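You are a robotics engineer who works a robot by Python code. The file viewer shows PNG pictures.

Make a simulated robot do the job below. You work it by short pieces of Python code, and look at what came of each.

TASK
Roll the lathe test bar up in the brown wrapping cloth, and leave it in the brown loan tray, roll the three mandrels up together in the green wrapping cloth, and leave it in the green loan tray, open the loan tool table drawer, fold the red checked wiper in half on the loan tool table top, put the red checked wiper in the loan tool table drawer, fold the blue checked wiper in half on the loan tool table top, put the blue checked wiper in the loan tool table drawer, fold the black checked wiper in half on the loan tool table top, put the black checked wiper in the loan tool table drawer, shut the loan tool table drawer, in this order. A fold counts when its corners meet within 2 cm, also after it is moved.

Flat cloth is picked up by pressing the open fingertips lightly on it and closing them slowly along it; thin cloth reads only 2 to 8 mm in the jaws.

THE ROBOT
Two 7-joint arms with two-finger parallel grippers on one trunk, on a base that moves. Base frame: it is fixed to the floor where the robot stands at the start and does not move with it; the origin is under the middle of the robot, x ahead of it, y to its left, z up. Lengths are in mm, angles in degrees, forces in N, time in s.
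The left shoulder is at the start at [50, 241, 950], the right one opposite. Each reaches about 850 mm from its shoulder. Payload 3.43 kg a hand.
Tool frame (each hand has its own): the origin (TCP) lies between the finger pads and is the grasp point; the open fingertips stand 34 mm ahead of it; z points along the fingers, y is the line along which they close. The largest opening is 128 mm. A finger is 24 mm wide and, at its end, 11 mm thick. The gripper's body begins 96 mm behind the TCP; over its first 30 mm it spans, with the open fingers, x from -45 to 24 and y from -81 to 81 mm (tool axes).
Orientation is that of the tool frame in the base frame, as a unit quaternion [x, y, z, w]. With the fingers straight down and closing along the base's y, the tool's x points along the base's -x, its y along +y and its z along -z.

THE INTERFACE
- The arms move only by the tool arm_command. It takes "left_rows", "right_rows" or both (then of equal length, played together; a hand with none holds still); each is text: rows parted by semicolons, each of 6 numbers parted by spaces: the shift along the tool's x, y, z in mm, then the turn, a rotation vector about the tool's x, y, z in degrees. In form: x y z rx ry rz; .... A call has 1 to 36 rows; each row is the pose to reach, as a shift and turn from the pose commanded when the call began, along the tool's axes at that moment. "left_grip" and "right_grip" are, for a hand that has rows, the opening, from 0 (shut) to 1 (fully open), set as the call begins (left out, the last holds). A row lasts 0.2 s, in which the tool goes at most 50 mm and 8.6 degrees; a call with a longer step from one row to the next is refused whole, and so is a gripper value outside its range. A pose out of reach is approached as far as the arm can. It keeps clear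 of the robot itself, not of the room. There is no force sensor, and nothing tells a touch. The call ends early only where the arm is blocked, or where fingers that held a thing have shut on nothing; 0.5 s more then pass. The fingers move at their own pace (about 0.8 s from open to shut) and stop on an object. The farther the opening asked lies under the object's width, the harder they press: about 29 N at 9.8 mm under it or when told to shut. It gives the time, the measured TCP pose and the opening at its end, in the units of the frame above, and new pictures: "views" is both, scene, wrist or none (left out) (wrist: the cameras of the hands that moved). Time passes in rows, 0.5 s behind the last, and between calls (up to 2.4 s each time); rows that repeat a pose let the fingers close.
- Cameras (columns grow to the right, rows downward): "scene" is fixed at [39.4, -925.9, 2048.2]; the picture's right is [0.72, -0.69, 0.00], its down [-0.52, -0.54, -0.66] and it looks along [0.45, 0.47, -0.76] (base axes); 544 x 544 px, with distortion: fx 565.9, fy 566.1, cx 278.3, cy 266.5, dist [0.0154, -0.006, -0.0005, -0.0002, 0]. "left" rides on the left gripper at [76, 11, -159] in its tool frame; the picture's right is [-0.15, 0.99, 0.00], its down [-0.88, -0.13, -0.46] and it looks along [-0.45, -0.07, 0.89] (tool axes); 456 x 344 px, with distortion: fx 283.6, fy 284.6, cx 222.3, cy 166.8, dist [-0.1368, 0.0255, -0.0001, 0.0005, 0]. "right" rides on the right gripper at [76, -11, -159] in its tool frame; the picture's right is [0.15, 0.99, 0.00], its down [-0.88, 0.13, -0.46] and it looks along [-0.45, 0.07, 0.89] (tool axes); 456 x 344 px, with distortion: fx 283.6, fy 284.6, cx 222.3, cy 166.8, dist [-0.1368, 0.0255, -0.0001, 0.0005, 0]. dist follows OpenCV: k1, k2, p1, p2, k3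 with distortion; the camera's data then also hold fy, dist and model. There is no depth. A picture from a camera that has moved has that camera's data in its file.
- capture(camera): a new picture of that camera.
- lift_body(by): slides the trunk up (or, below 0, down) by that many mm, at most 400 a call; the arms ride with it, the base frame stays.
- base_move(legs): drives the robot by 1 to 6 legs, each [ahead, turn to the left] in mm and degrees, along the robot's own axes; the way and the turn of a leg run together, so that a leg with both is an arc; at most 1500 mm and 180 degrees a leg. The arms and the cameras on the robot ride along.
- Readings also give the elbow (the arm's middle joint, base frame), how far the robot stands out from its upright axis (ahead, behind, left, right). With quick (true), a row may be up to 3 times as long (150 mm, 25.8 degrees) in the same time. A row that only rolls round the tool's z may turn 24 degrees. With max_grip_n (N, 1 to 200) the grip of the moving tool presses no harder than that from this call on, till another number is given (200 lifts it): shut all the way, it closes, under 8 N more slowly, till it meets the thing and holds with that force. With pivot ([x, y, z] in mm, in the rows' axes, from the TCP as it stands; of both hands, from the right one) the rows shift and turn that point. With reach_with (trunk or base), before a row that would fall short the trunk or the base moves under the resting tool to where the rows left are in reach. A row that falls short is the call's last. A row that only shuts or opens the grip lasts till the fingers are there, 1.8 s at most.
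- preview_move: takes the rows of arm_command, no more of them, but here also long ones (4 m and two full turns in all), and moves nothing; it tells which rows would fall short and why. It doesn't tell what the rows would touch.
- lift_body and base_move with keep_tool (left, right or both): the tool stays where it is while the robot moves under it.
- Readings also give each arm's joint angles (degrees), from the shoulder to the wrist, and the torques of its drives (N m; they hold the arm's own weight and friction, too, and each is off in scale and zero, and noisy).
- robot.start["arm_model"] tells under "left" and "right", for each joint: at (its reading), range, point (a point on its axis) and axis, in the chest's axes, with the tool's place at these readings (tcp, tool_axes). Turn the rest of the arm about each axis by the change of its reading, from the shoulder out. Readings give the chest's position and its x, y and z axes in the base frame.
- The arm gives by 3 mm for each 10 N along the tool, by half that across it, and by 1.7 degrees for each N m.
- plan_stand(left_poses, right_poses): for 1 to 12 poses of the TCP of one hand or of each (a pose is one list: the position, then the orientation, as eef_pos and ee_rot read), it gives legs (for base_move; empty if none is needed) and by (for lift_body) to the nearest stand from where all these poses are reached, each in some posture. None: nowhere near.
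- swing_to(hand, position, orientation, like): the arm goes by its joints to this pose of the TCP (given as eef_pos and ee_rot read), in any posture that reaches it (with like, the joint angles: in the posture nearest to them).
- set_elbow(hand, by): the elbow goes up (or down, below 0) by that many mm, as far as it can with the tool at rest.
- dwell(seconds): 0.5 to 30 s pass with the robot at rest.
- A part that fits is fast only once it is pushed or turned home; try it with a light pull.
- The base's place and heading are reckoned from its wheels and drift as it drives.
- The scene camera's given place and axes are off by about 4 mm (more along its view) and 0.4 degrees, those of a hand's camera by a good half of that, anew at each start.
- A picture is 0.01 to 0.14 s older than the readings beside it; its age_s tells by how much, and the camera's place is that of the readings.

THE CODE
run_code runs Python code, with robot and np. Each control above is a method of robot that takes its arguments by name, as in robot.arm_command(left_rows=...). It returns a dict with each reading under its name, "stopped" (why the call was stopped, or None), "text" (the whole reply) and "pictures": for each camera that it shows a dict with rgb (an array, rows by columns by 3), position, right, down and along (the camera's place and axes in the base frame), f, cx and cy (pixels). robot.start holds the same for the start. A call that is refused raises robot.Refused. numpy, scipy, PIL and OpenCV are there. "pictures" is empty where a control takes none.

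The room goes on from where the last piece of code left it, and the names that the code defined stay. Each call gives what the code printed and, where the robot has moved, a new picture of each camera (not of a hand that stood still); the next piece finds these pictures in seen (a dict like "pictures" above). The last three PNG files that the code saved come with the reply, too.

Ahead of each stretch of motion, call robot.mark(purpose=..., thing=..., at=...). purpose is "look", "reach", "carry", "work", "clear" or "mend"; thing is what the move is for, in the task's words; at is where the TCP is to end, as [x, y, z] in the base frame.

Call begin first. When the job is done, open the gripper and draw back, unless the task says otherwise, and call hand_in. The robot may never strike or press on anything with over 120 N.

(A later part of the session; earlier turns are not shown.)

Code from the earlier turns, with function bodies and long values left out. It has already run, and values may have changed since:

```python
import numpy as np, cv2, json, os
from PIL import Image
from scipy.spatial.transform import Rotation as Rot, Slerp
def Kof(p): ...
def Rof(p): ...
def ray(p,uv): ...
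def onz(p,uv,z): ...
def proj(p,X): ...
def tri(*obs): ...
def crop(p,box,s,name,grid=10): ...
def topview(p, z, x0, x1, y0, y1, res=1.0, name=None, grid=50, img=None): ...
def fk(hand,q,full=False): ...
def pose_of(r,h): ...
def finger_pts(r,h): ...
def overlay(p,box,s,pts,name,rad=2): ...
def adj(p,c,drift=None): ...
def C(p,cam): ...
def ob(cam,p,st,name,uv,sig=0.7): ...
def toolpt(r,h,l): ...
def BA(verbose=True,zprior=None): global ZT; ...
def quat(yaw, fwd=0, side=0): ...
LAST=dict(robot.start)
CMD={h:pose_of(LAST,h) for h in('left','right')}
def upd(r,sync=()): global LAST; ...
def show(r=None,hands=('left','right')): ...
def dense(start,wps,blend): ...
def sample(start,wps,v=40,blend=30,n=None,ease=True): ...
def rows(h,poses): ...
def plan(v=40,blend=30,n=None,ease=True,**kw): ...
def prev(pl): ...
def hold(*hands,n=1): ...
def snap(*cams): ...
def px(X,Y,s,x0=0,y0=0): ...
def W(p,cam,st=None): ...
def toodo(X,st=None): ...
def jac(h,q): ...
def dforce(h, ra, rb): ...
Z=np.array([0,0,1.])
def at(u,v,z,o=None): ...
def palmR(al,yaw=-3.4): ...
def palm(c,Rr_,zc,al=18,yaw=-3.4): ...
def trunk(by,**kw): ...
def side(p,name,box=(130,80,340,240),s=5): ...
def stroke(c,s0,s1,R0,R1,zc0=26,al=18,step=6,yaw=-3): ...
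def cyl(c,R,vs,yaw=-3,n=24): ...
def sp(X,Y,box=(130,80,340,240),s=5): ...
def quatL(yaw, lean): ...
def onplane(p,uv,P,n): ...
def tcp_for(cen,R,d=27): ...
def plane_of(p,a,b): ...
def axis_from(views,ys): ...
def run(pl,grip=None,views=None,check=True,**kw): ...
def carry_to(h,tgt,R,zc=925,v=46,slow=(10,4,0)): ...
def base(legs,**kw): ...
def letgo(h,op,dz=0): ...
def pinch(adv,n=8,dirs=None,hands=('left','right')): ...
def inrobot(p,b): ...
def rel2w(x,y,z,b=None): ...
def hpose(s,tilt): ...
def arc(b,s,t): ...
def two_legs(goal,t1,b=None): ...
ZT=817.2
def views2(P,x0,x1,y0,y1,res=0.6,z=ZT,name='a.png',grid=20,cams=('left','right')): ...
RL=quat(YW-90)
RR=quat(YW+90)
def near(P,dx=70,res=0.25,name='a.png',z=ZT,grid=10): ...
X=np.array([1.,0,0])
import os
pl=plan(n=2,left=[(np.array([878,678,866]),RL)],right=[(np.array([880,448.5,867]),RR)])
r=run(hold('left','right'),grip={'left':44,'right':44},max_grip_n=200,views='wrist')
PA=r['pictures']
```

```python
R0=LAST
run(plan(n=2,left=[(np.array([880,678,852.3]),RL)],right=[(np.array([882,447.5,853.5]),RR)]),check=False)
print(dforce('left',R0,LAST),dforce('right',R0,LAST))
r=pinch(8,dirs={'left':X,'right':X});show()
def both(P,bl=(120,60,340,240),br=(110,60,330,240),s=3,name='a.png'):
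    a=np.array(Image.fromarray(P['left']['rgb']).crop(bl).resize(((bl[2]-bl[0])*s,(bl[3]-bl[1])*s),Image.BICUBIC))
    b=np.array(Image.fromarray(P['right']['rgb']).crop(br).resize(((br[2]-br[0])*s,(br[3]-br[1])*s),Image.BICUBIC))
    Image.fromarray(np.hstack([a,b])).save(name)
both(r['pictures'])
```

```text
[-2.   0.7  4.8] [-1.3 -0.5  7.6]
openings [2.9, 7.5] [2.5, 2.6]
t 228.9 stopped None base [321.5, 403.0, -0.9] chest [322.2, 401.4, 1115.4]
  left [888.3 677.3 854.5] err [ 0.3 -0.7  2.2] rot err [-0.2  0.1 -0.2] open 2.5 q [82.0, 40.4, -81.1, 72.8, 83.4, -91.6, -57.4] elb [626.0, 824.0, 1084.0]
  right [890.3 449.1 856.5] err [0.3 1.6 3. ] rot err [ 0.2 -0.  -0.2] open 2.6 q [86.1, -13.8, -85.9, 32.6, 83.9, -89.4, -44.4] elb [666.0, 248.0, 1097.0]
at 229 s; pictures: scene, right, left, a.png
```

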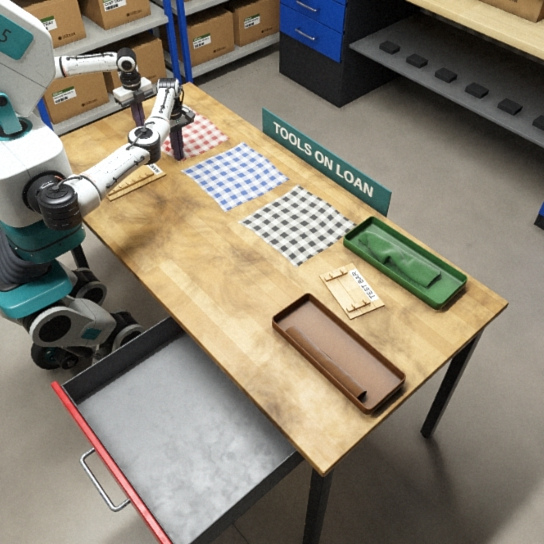

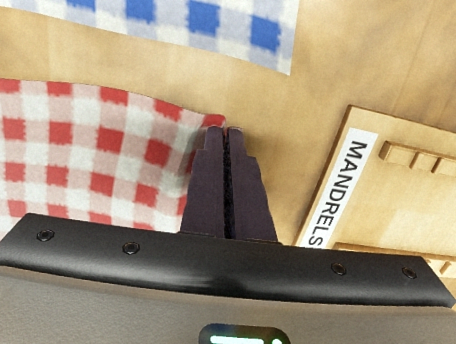

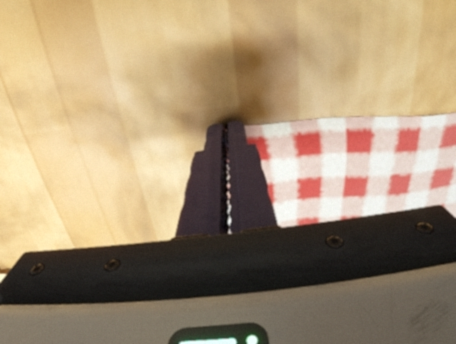

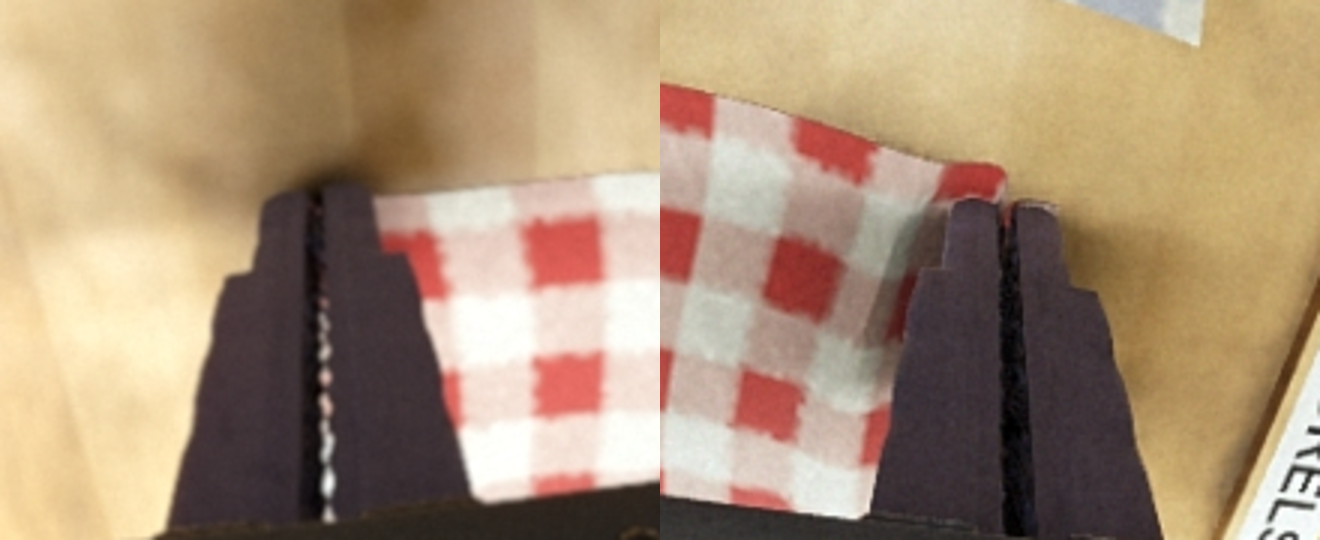

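```python
def two(wps,half,yaw=0.0,dzr=1.2):
    # wps: (x, y centre, z, lean); hands half apart across the yaw
    Ry=Rot.from_euler('z',yaw,degrees=True);s=Ry.apply([0,1,0]);out={'left':[],'right':[]}
    for w in wps:
        x,y,z,ln=w[:4];c=np.array([x,y,z],float)
        out['left'].append((c+s*half,Ry*quat(-90,fwd=ln)));out['right'].append((c-s*half+Z*dzr,Ry*quat(90,fwd=ln)))
    return out
HALF=114.5
W=two([(880,563,930,3),(850,555,1115,10),(725,270,1115,3),(635,250,1082,0)],HALF)
PL=plan(v=42,blend=70,**W);prev(PL)
print([p[0].round() for p in PL['left']])
```

```text
17 rows: every row is in reach
[array([886., 678., 872.]), array([881., 677., 912.]), array([876., 676., 952.]), array([870., 675., 991.]), array([ 864.,  673., 1031.]), array([ 856.,  669., 1070.]), array([ 843.,  650., 1102.]), array([ 827.,  616., 1114.]), array([ 811.,  580., 1115.]), array([ 794.,  543., 1115.]), array([ 778.,  506., 1115.]), array([ 762.,  469., 1115.]), array([ 745.,  433., 1115.]), array([ 721.,  402., 1110.]), array([ 690.,  379., 1102.]), array([ 653.,  369., 1089.]), array([ 635.,  364., 1082.])]
at 229 s; pictures: scene
```

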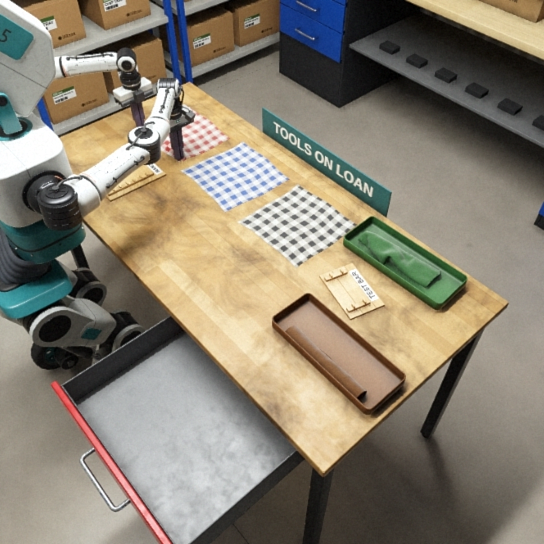

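```python
robot.mark(purpose='work',thing='red checked wiper',at=[713,364,866])
PL=plan(v=36,blend=60,**W)
r=run(PL,views='both');show()
crop(r['pictures']['scene'],(60,60,340,340),3,'a.png',grid=0)
```

```text
t 233.3 stopped None base [321.5, 403.0, -0.9] chest [323.0, 401.6, 1114.5]
  left [ 635.1  364.6 1082.3] err [0.1 0.1 0.3] rot err [ 0.  -0.2  0.1] open 2.5 q [121.2, 8.1, -83.0, 98.1, 122.1, -95.9, 4.6] elb [641.0, 662.0, 1277.0]
  right [ 634.8  135.9 1083.3] err [-0.2  0.4  0.1] rot err [ 0.  -0.  -0.1] open 2.6 q [128.3, 62.3, -90.8, 120.8, 123.4, -108.3, -26.9] elb [492.0, -107.0, 1215.0]
at 233 s; pictures: scene, right, left, a.png
```

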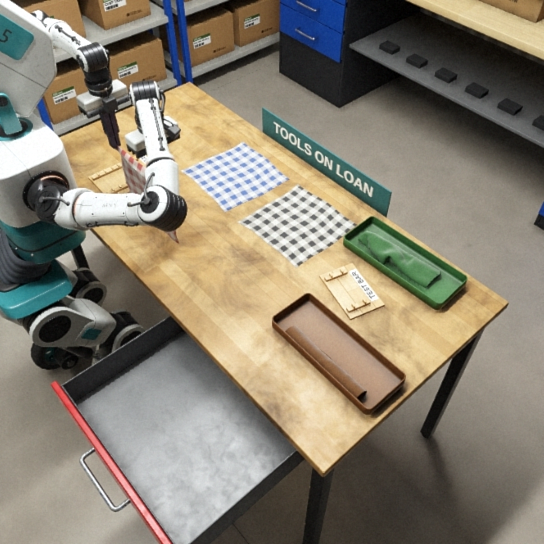

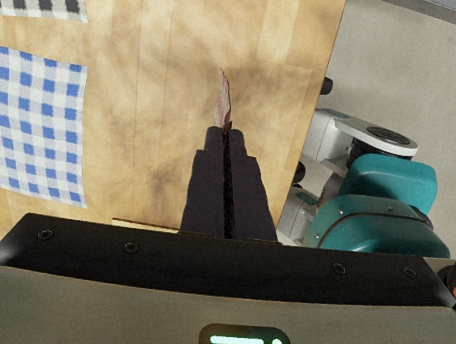

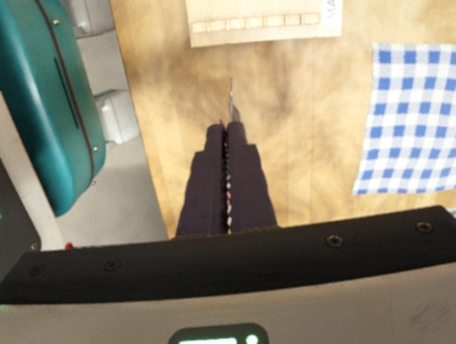

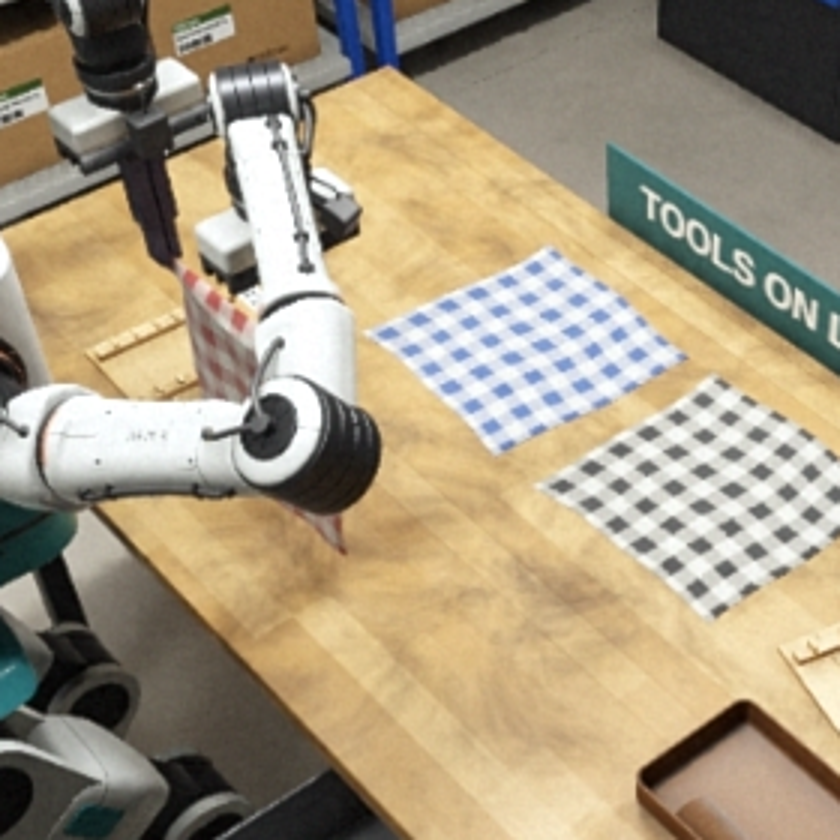

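```python
P=r['pictures'];L_=C(P['left'],'left');R_=C(P['right'],'right');S_=C(P['scene'],'scene')
for z in (817,825,835,845,855):
    print(z,onz(S_,(175.3,244.7),z).round()+[-12,8,0],onz(R_,(221,67),z).round(),onz(L_,(232,76),z).round())
print('blue',onz(L_,(373,43),ZT).round(),onz(L_,(354,194),ZT).round(),onz(R_,(87,66),ZT).round(),onz(R_,(85,208),ZT).round(),'black NL',onz(R_,(88,23),ZT).round())
print('body front', [ (z,onz(L_,(105,165),z).round()) for z in (800,850,900,950)],'table edge',onz(L_,(140,150),ZT).round())
```

```text
817 [627. 127. 817.] [641. 113. 817.] [646. 369. 817.]
825 [623. 121. 825.] [641. 112. 825.] [646. 371. 825.]
835 [618. 112. 835.] [641. 111. 835.] [646. 372. 835.]
845 [613. 104. 845.] [641. 110. 845.] [646. 374. 845.]
855 [608.  95. 855.] [641. 108. 855.] [646. 376. 855.]
blue [855. 392. 817.] [839. 138. 817.] [839. 136. 817.] [859. 397. 817.] black NL [836.  76. 817.]
body front [(800, array([404., 250., 800.])), (850, array([431., 271., 850.])), (900, array([459., 293., 900.])), (950, array([486., 314., 950.]))] table edge [482. 275. 817.]
at 233 s; pictures: none, as the robot has not moved
```

```python
W=two([(675,250,1062,0),(815,250,938,0)],HALF)
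r=run(plan(v=26,blend=30,**W),views='both');show()
P=r['pictures'];views2(P,580,900,60,440,res=0.55,grid=20)
```

```text
t 238.4 stopped None base [321.4, 403.0, -0.9] chest [322.9, 401.6, 1113.6]
  left [815.3 364.7 937.9] err [ 0.3  0.2 -0.1] rot err [ 0.  -0.2  0.1] open 2.5 q [102.9, 2.9, -97.8, 70.2, 104.4, -87.7, -22.9] elb [680.0, 633.0, 1180.0]
  right [815.7 135.5 939.2] err [0.7 0.  0. ] rot err [-0.  -0.2 -0.1] open 2.6 q [106.0, 47.0, -101.5, 92.4, 100.8, -89.8, -46.4] elb [584.0, -57.0, 1172.0]
at 238 s; pictures: scene, right, left, a.png
```

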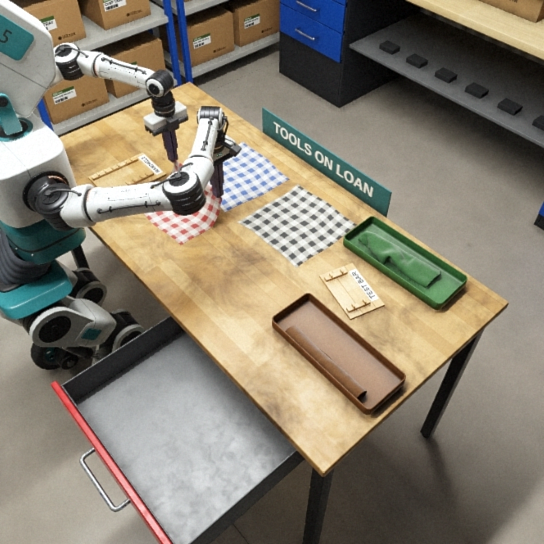

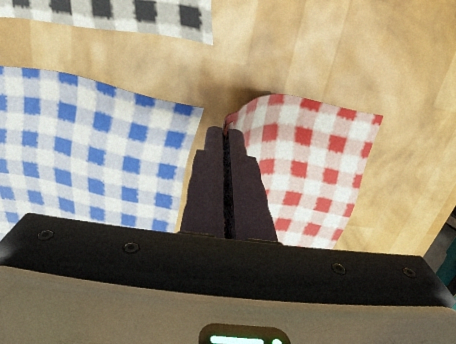

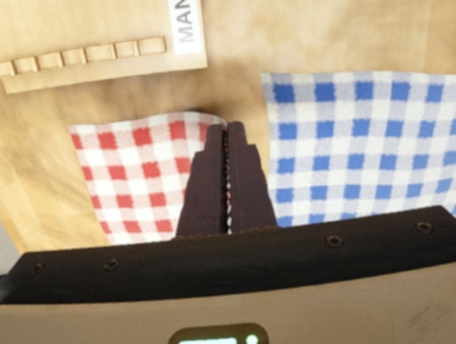

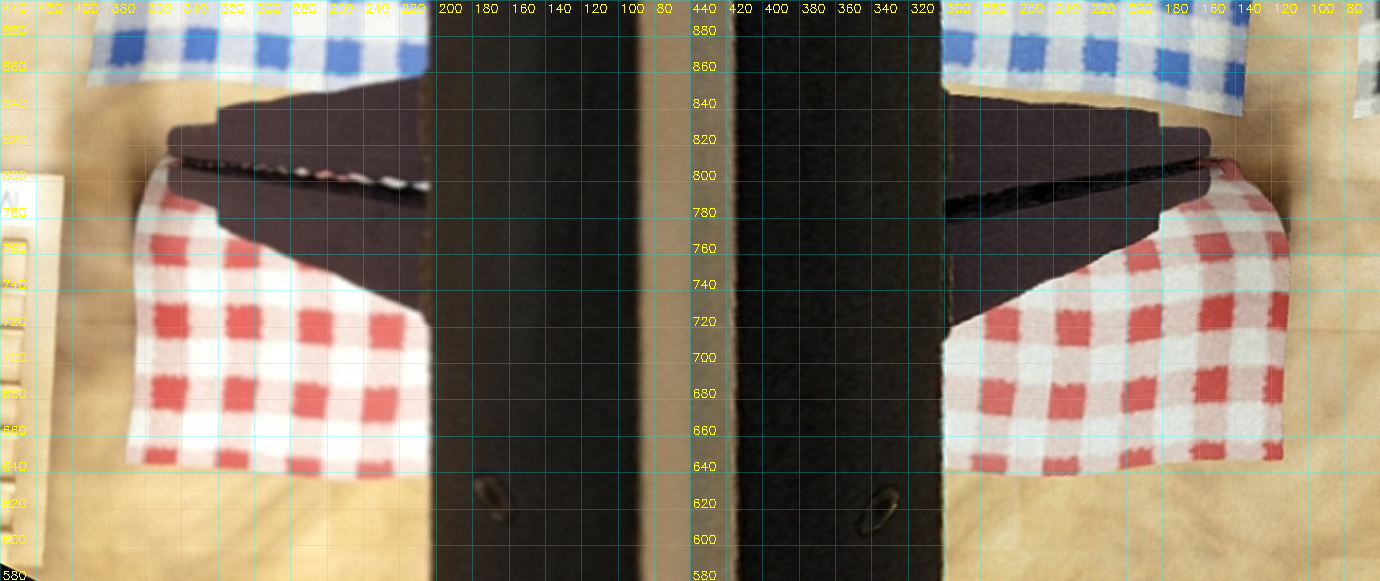

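```python
W=two([(770,247,930,0),(720,244,900,0),(690,243,866,0)],HALF)
r=run(plan(v=24,blend=30,**W),views='both');show()
P=r['pictures'];views2(P,600,840,80,410,res=0.45,grid=20)
```

```text
t 240.5 stopped None base [321.5, 403.0, -0.9] chest [322.8, 401.7, 1113.5]
  left [690.2 357.6 865.9] err [ 0.2  0.1 -0.1] rot err [ 0.  -0.2  0.1] open 2.5 q [100.2, 6.2, -102.2, 99.9, 98.2, -77.5, 2.6] elb [683.0, 652.0, 1164.0]
  right [690.7 129.1 867.3] err [0.7 0.6 0.1] rot err [-0.  -0.2 -0.1] open 2.6 q [103.1, 63.9, -107.2, 123.8, 91.7, -82.3, -31.9] elb [516.0, -113.0, 1143.0]
at 240 s; pictures: scene, right, left, a.png
```

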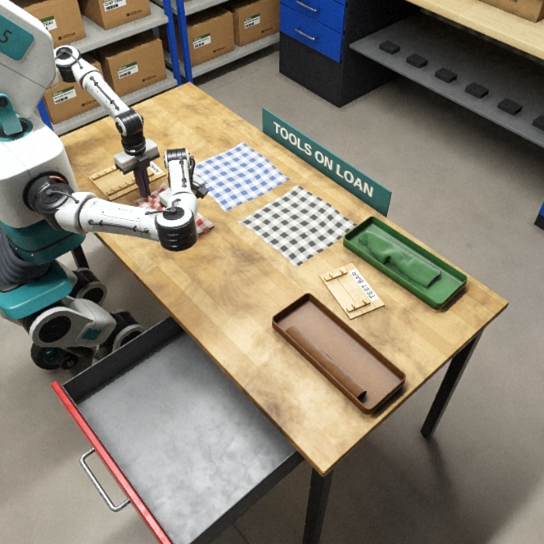

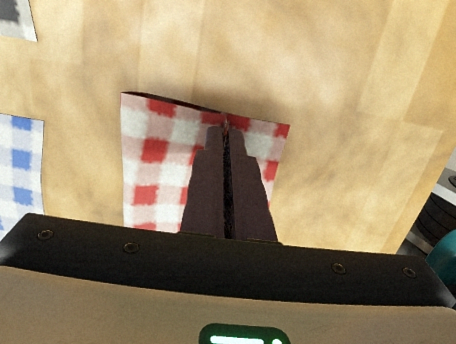

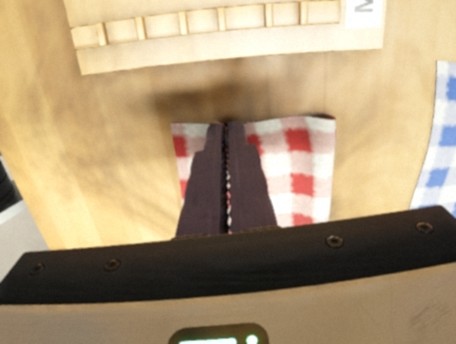

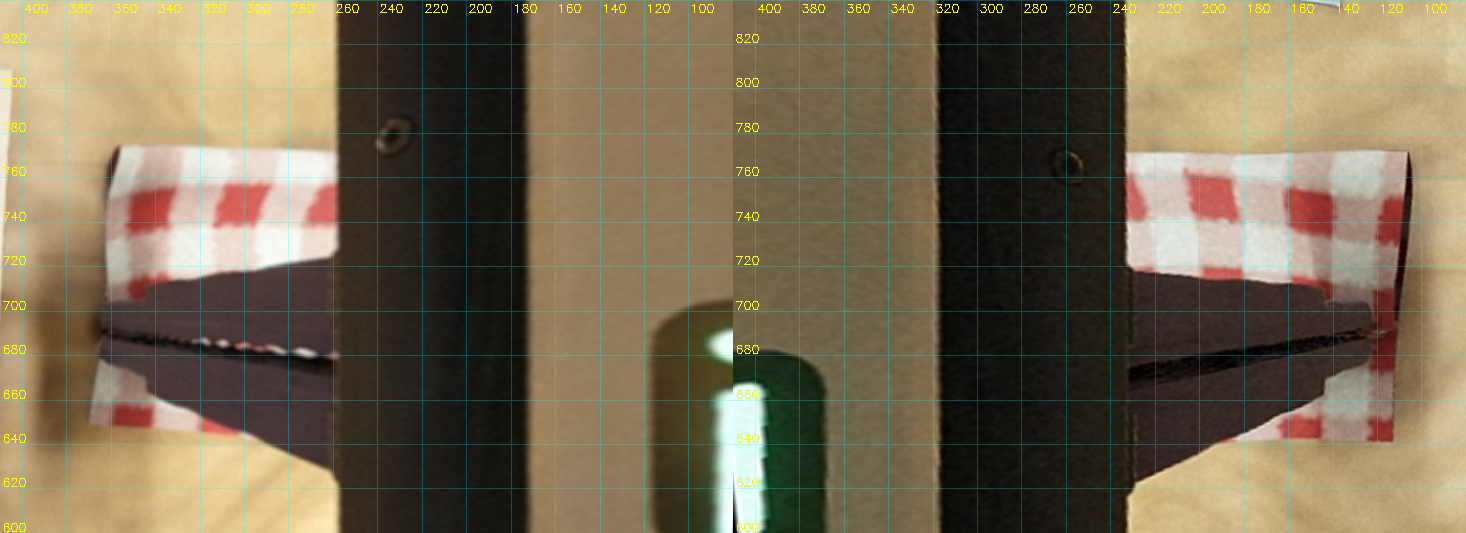

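```python
robot.mark(purpose='clear',thing='red checked wiper',at=[670,357,885])
pl={}
for h in ('left','right'):
    p,R=CMD[h]
    pl[h]=[(p,R),(p,R),(p+np.array([-6,0,3]),R),(p+np.array([-14,0,12]),R),(p+np.array([-20,0,24]),R)]
r=run(pl,grip={'left':46,'right':46},max_grip_n=200,views='both',check=False);show()
P=r['pictures'];views2(P,600,840,80,410,res=0.45,grid=20)
```

```text
t 242.4 stopped None base [321.4, 403.0, -0.9] chest [322.9, 401.6, 1113.4]
  left [670.1 358.2 890.2] err [0.1 0.7 0.2] rot err [ 0.  -0.2  0.1] open 45.9 q [102.6, 6.8, -99.6, 103.8, 100.2, -79.4, 6.0] elb [680.0, 654.0, 1178.0]
  right [670.5 128.  891.2] err [ 0.5 -0.5  0. ] rot err [ 0.1 -0.1 -0.2] open 46.3 q [105.9, 66.9, -104.9, 128.2, 94.6, -85.9, -30.4] elb [500.0, -120.0, 1147.0]
at 242 s; pictures: scene, right, left, a.png
```

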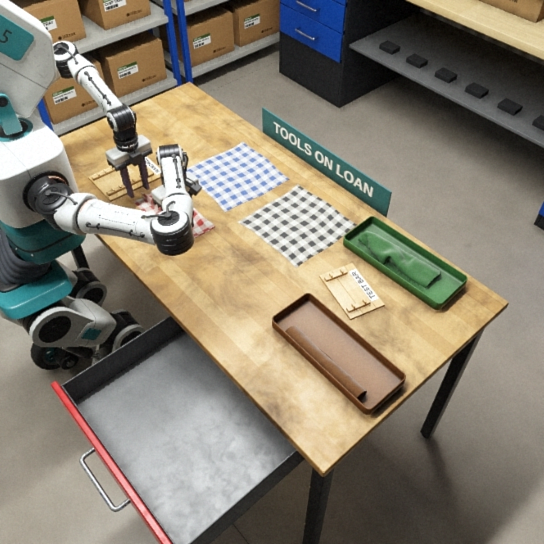

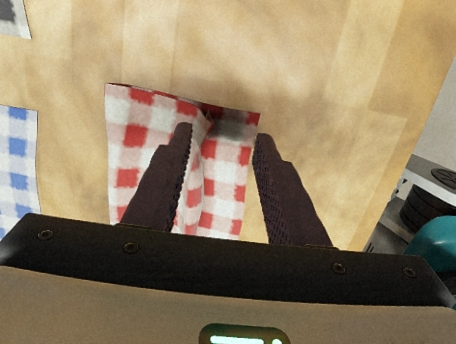

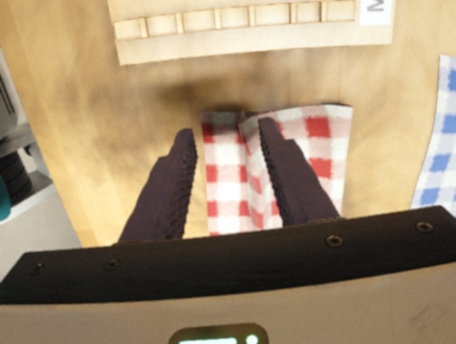

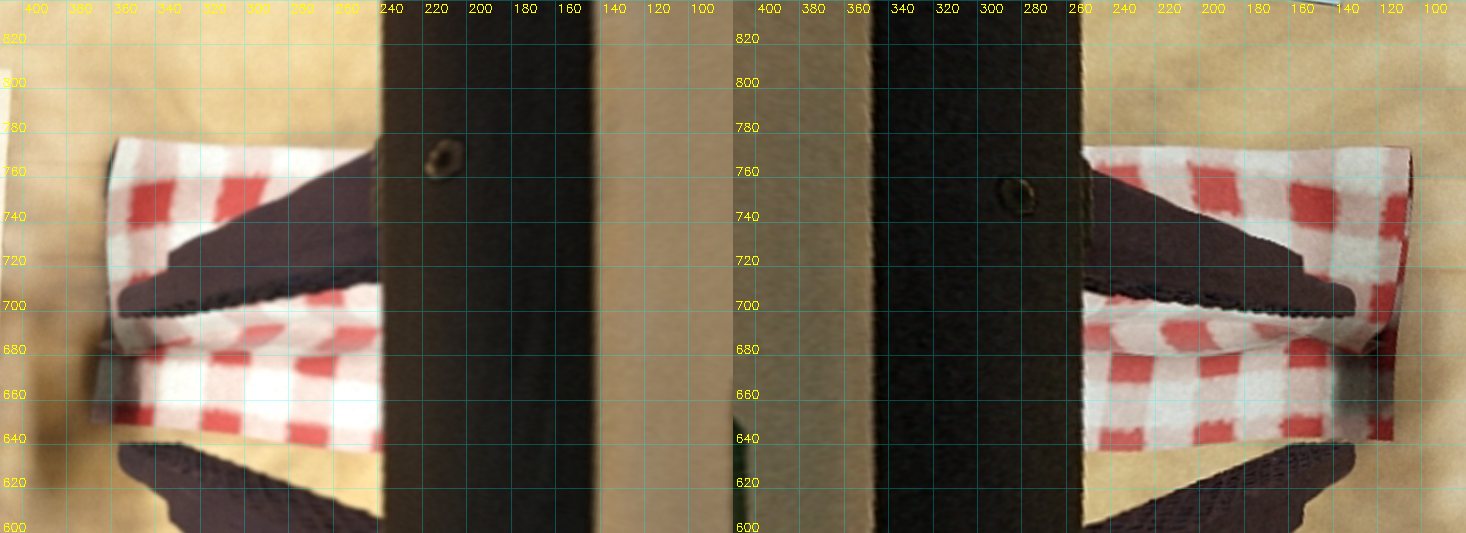

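```python
PR1=P
crop(P['left'],(180,80,370,240),6,'a.png',grid=10);crop(P['right'],(90,70,280,240),6,'b.png',grid=10)
Ps=snap('scene');crop(Ps['scene'],(110,160,240,260),8,'c.png',grid=10)
```

```text
at 242 s; pictures: a.png, b.png, c.png
```

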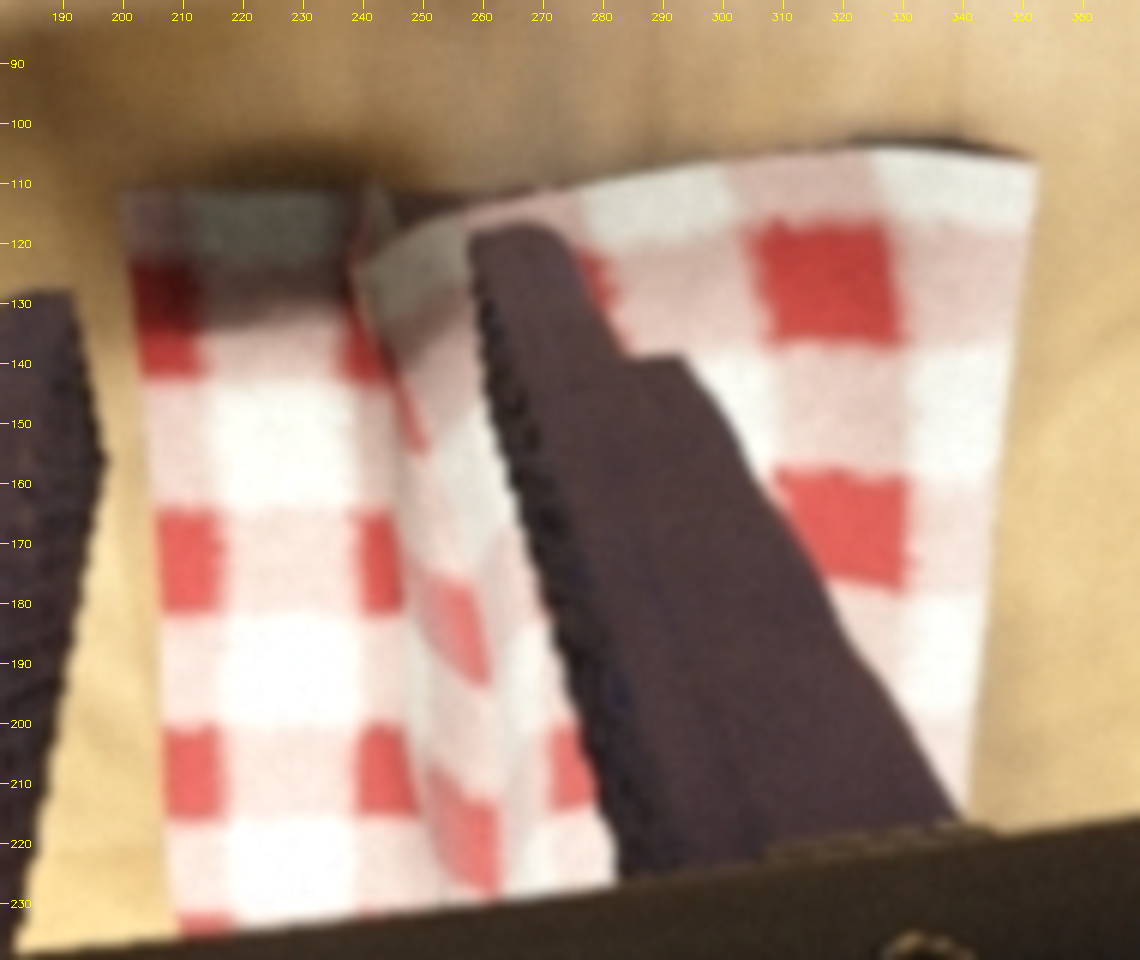

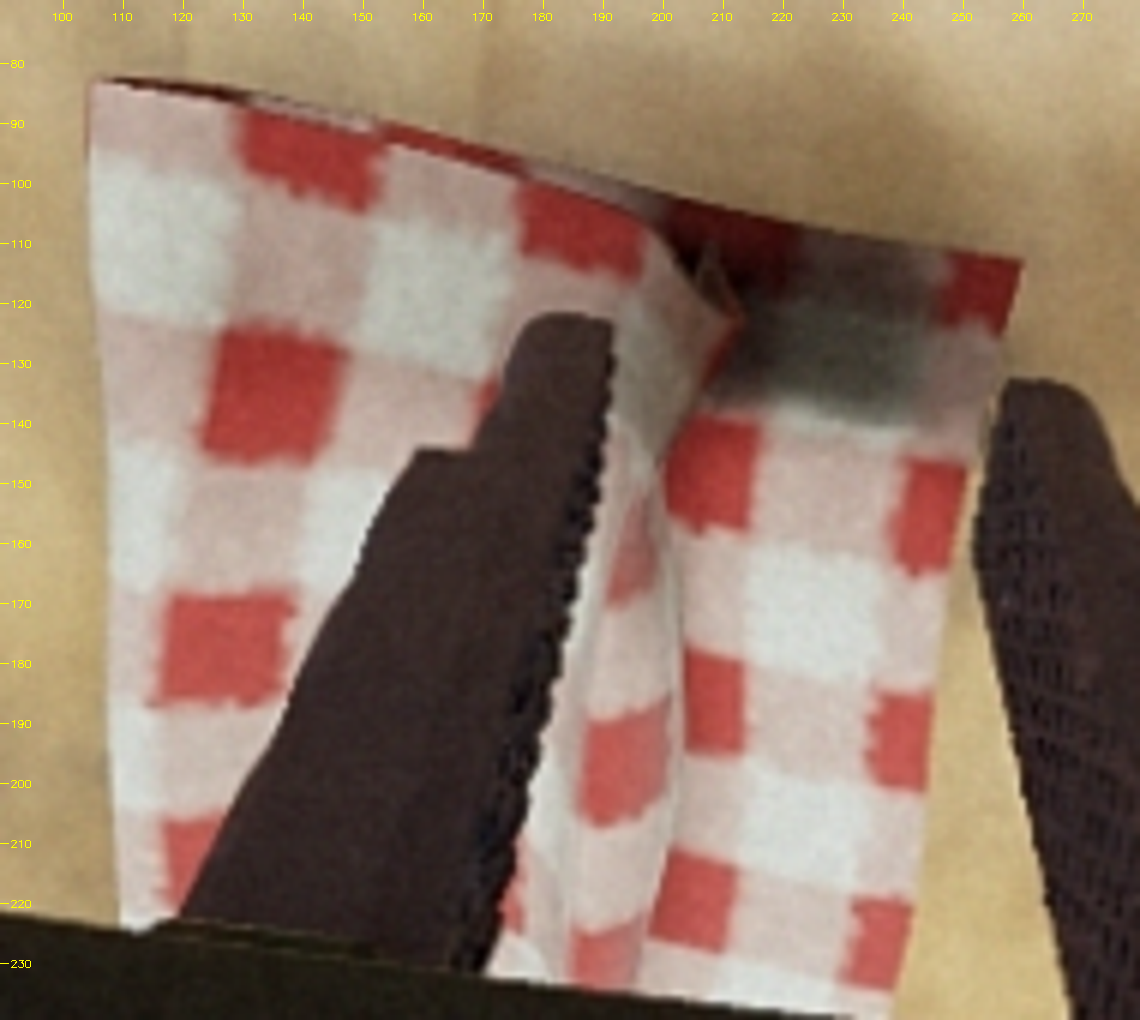

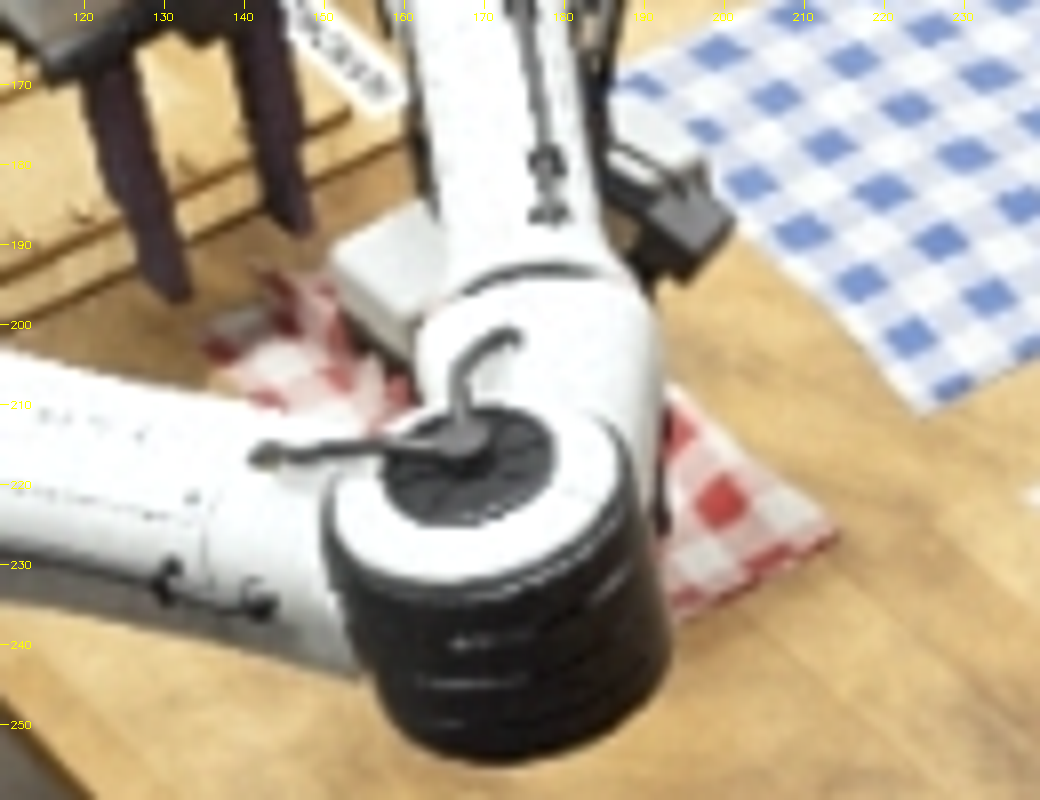

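```python
robot.mark(purpose='mend',thing='red checked wiper',at=[655,357,857])
run(plan(v=16,blend=10,left=[(np.array([687,356,880]),RL),(np.array([688,356,859]),RL)],right=[(np.array([687,128,881]),RR),(np.array([688,128,860.3]),RR)]));R0=LAST
r=run(hold('left','right'),grip={'left':0,'right':0},max_grip_n=20,views='wrist');show()
both(r['pictures'],(150,70,370,240),(90,70,310,240))
```

```text
t 246.3 stopped None base [321.5, 403.0, -0.9] chest [322.9, 401.6, 1113.0]
  left [688.  356.  859.1] err [0.  0.  0.1] rot err [ 0.  -0.2 -0. ] open 2.9 q [100.0, 5.8, -103.1, 100.0, 97.8, -76.5, 3.1] elb [683.0, 649.0, 1162.0]
  right [688.6 128.4 859.8] err [ 0.6  0.4 -0.5] rot err [-0.  -0.2 -0.1] open 2.9 q [101.3, 64.4, -106.5, 124.2, 90.5, -82.0, -31.7] elb [515.0, -114.0, 1137.0]
at 246 s; pictures: scene, right, left, a.png
```

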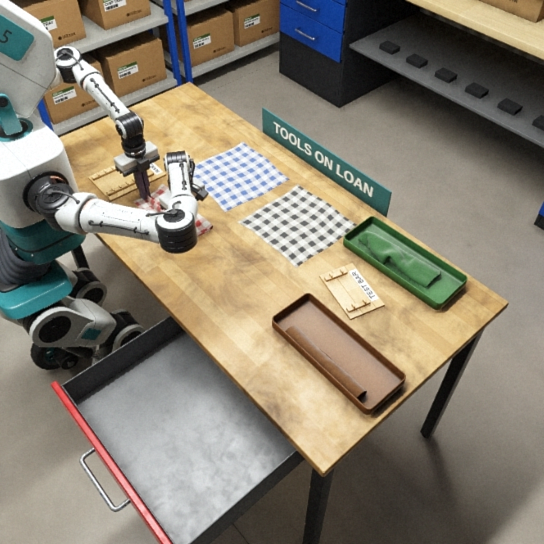

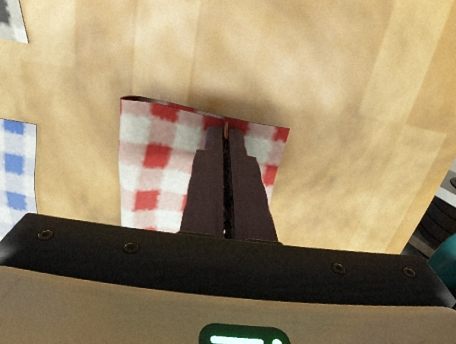

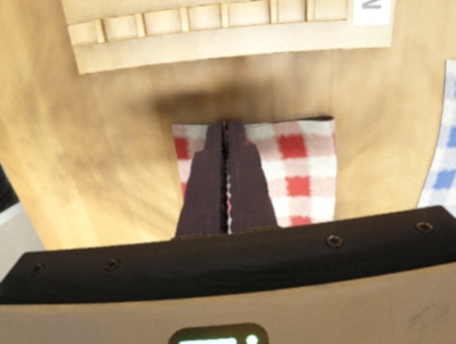

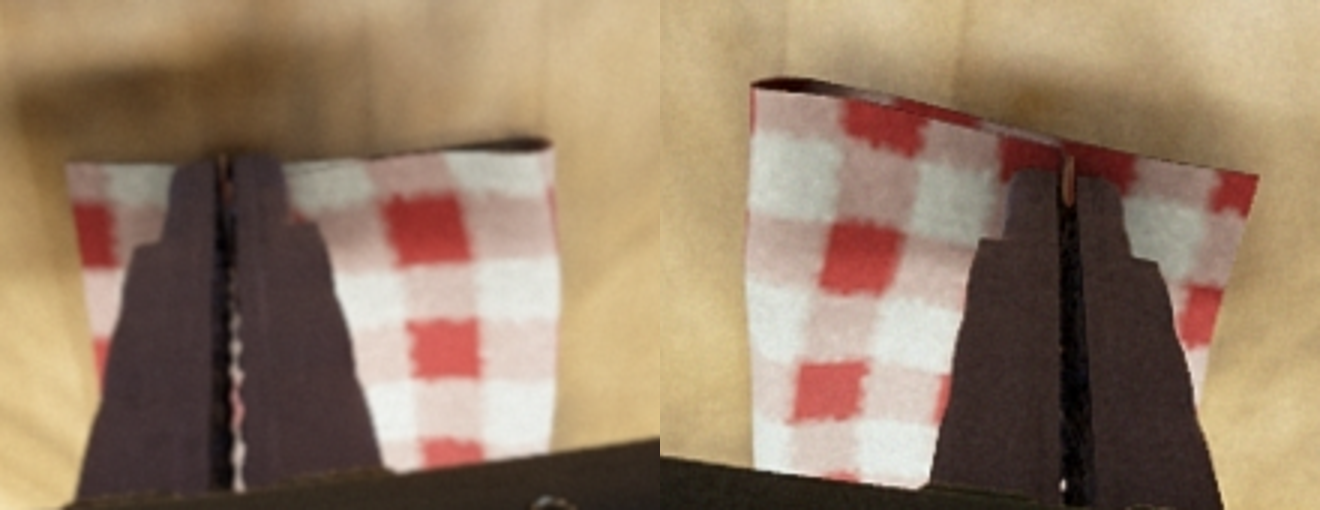

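```python
RL3=quat(-90,fwd=3);RR3=quat(90,fwd=3)
pl=plan(v=13,blend=10,left=[(np.array([682,356.5,880]),RL),(np.array([654,357,878]),RL3),(np.array([653,357,862]),RL3)],right=[(np.array([680,128,881]),RR),(np.array([647,127,879]),RR3),(np.array([646,127,863.3]),RR3)])
r=run(pl,views='wrist');show();R0=LAST
P=r['pictures'];views2(P,600,840,80,410,res=0.45,grid=20)
both(P,(150,70,370,240),(90,70,310,240),name='b.png')
```

```text
t 248.2 stopped None base [321.5, 403.0, -0.9] chest [322.9, 401.6, 1110.3]
  left [653.9 356.9 862.2] err [ 0.9 -0.1  0.2] rot err [-0.   0.2  0.1] open 2.9 q [101.9, 5.2, -102.6, 108.2, 95.2, -76.2, 12.3] elb [681.0, 646.0, 1170.0]
  right [646.5 127.2 863.3] err [0.5 0.2 0. ] rot err [ 0.   0.2 -0.2] open 2.7 q [105.2, 70.8, -109.2, 135.4, 87.6, -81.9, -26.7] elb [482.0, -129.0, 1135.0]
at 248 s; pictures: scene, right, left, a.png, b.png
```

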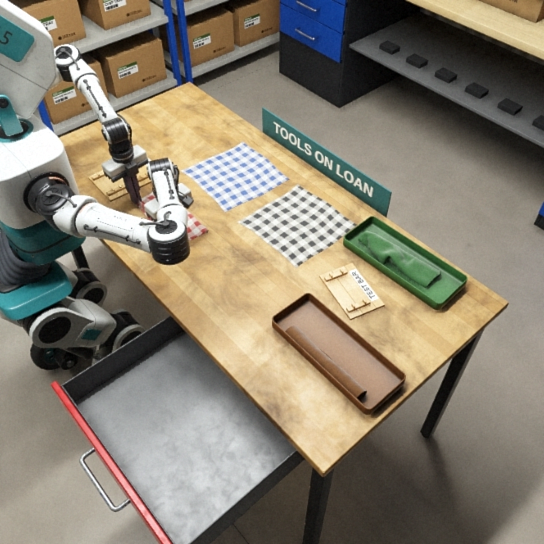

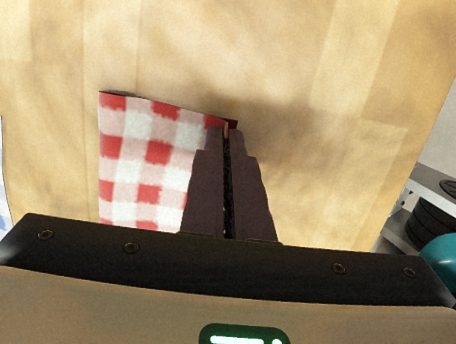

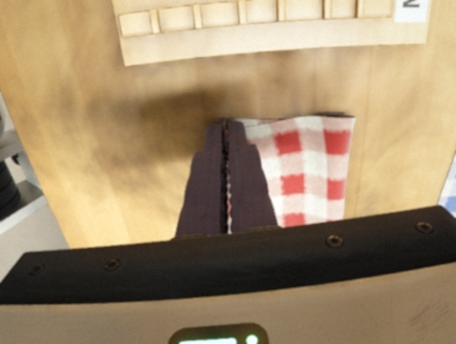

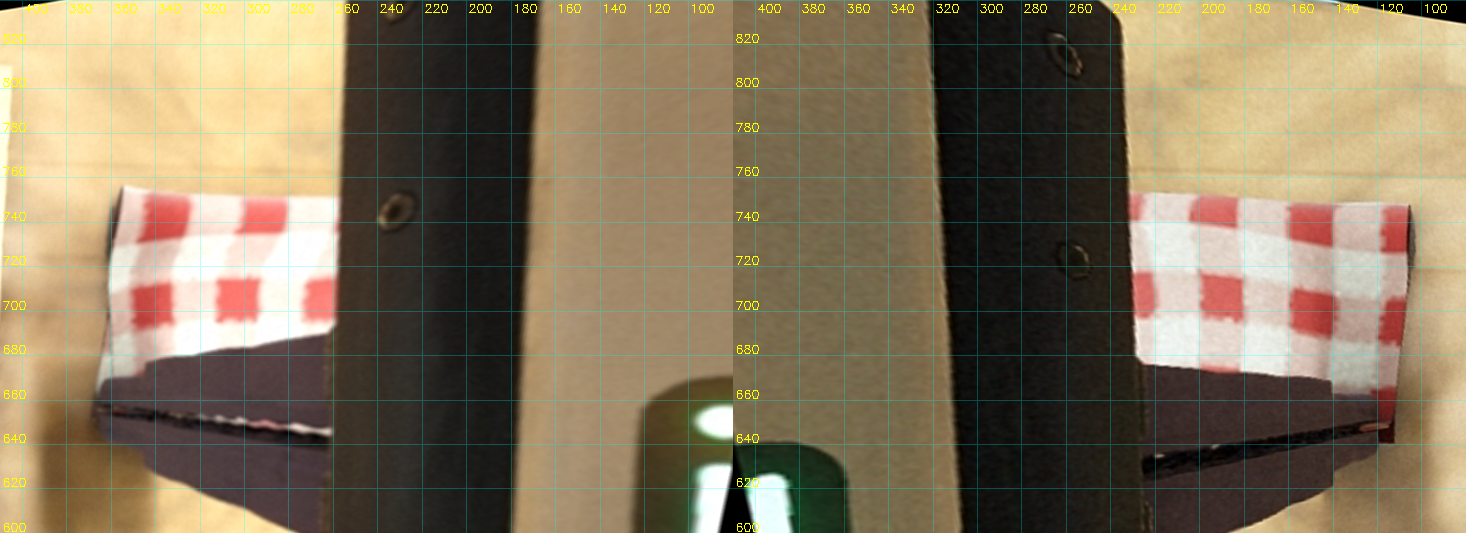

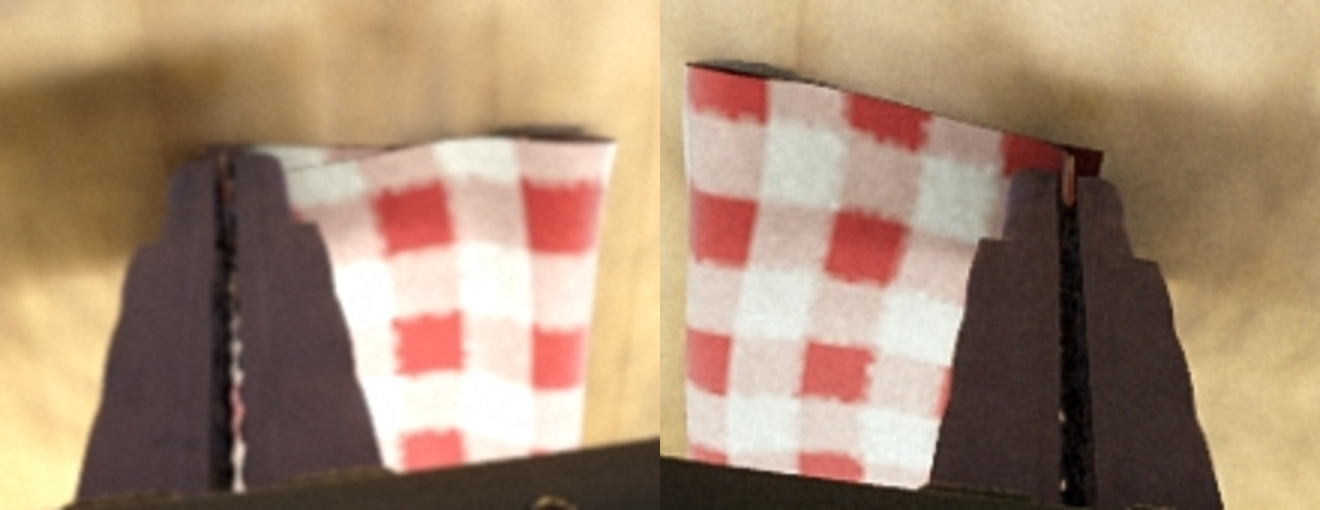

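```python
run(plan(n=2,left=[(np.array([652.5,357,855]),RL3)],right=[(np.array([645.5,127,856.3]),RR3)]),check=False);show()
print(dforce('left',R0,LAST),dforce('right',R0,LAST))
```

```text
t 248.9 stopped None base [321.5, 403.0, -0.9] chest [322.4, 401.8, 1110.5]
  left [653.4 357.1 857.8] err [0.9 0.1 2.8] rot err [-0.2  0.1  0.2] open 2.9 q [101.4, 5.2, -103.1, 108.4, 94.4, -75.7, 12.7] elb [681.9, 646.0, 1168.0]
  right [646.4 127.3 858.2] err [0.9 0.3 1.9] rot err [-0.1  0.2 -0.2] open 2.9 q [104.3, 70.8, -109.6, 135.4, 86.4, -81.2, -26.5] elb [483.0, -129.0, 1134.0]
[ 1.5 -3.2  4.1] [-1.  -0.9  5.1]
at 249 s; pictures: scene, right, left
```

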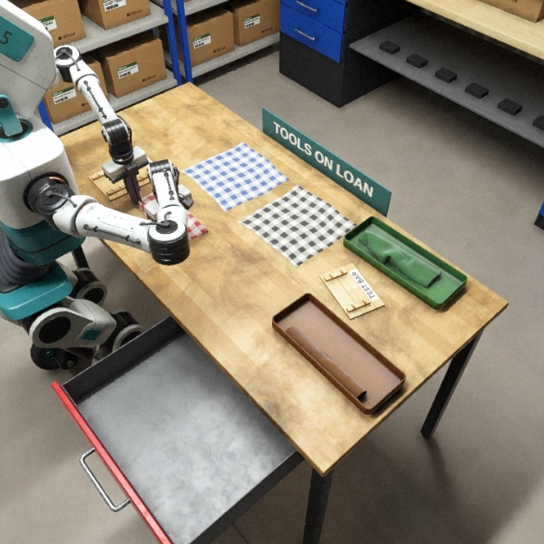

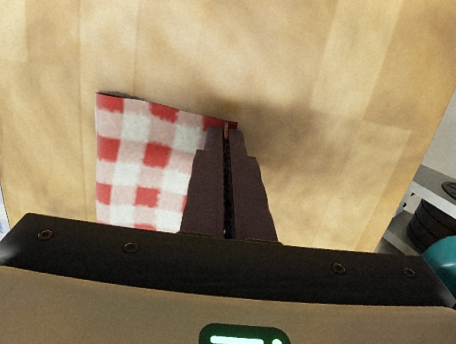

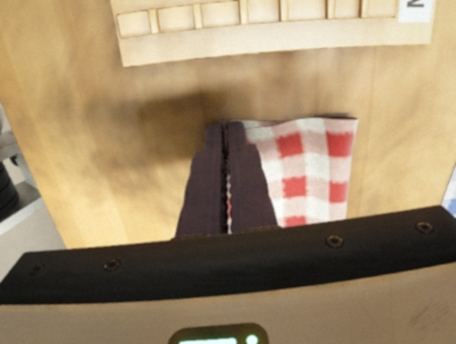

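```python
def spread(op,adv,n,d=X,force=7,dz=0):
    pl={h:[(CMD[h][0]+(d*adv+Z*dz)*(k+1)/n,CMD[h][1]) for k in range(n)] for h in ('left','right')}
    t0=LAST['time'];r=run(pl,grip={'left':op,'right':op},max_grip_n=force,check=False,views='wrist');print('dt',LAST['time']-t0);show();return r
r=spread(20,8.5,3)
both(r['pictures'],(150,70,370,240),(90,70,310,240),name='b.png');print(dforce('left',R0,LAST),dforce('right',R0,LAST))
```

```text
dt 0.799999999999983
t 249.7 stopped None base [321.5, 403.0, -0.9] chest [322.8, 401.6, 1110.2]
  left [661.2 356.7 855.3] err [ 0.2 -0.3  0.3] rot err [-0.1  0.2  0.2] open 19.8 q [101.0, 5.3, -103.3, 107.0, 94.2, -75.7, 11.3] elb [682.0, 647.0, 1165.0]
  right [654.  127.  856.8] err [0.  0.  0.5] rot err [-0.1  0.2 -0.2] open 19.8 q [103.9, 69.9, -109.4, 133.9, 86.5, -81.0, -27.1] elb [487.0, -127.0, 1134.0]
[ 0.6 -0.5 -0.3] [-1.5 -0.8  1.4]
at 250 s; pictures: scene, right, left, b.png
```

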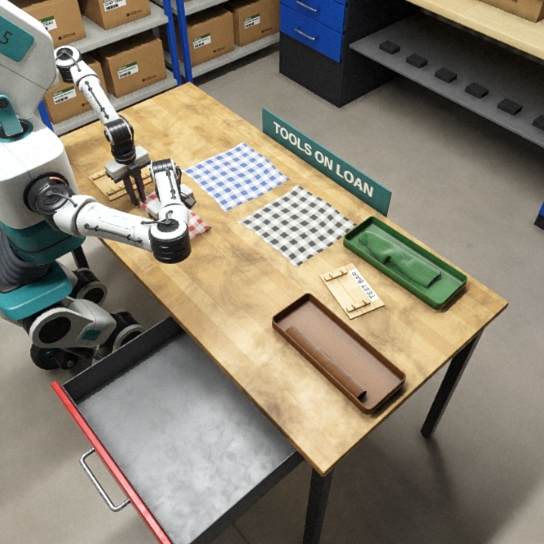

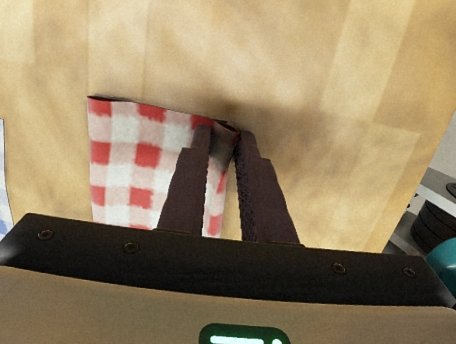

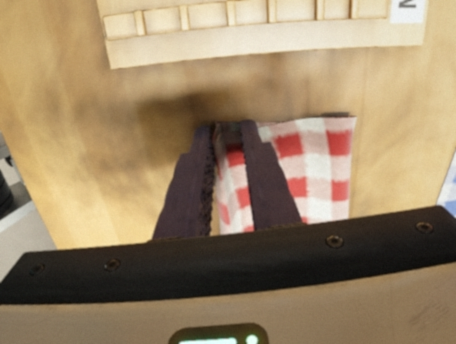

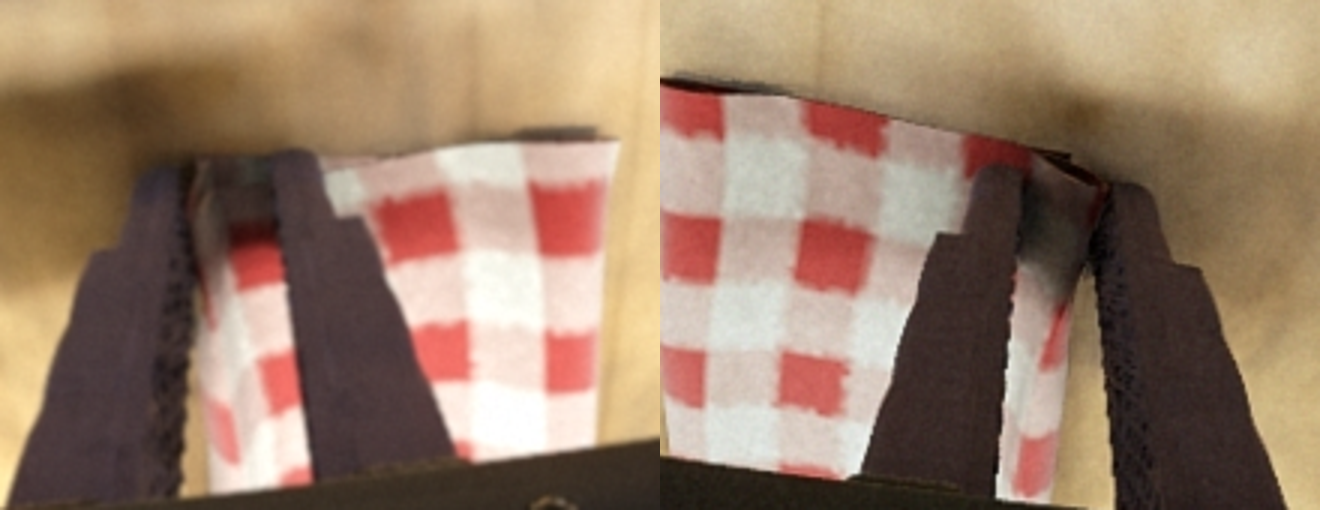

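```python
P=r['pictures'];views2(P,610,800,80,410,res=0.45,grid=20)
crop(P['left'],(180,95,300,200),8,'b.png',grid=10);crop(P['right'],(160,95,280,200),8,'c.png',grid=10)
```

```text
at 250 s; pictures: a.png, b.png, c.png
```

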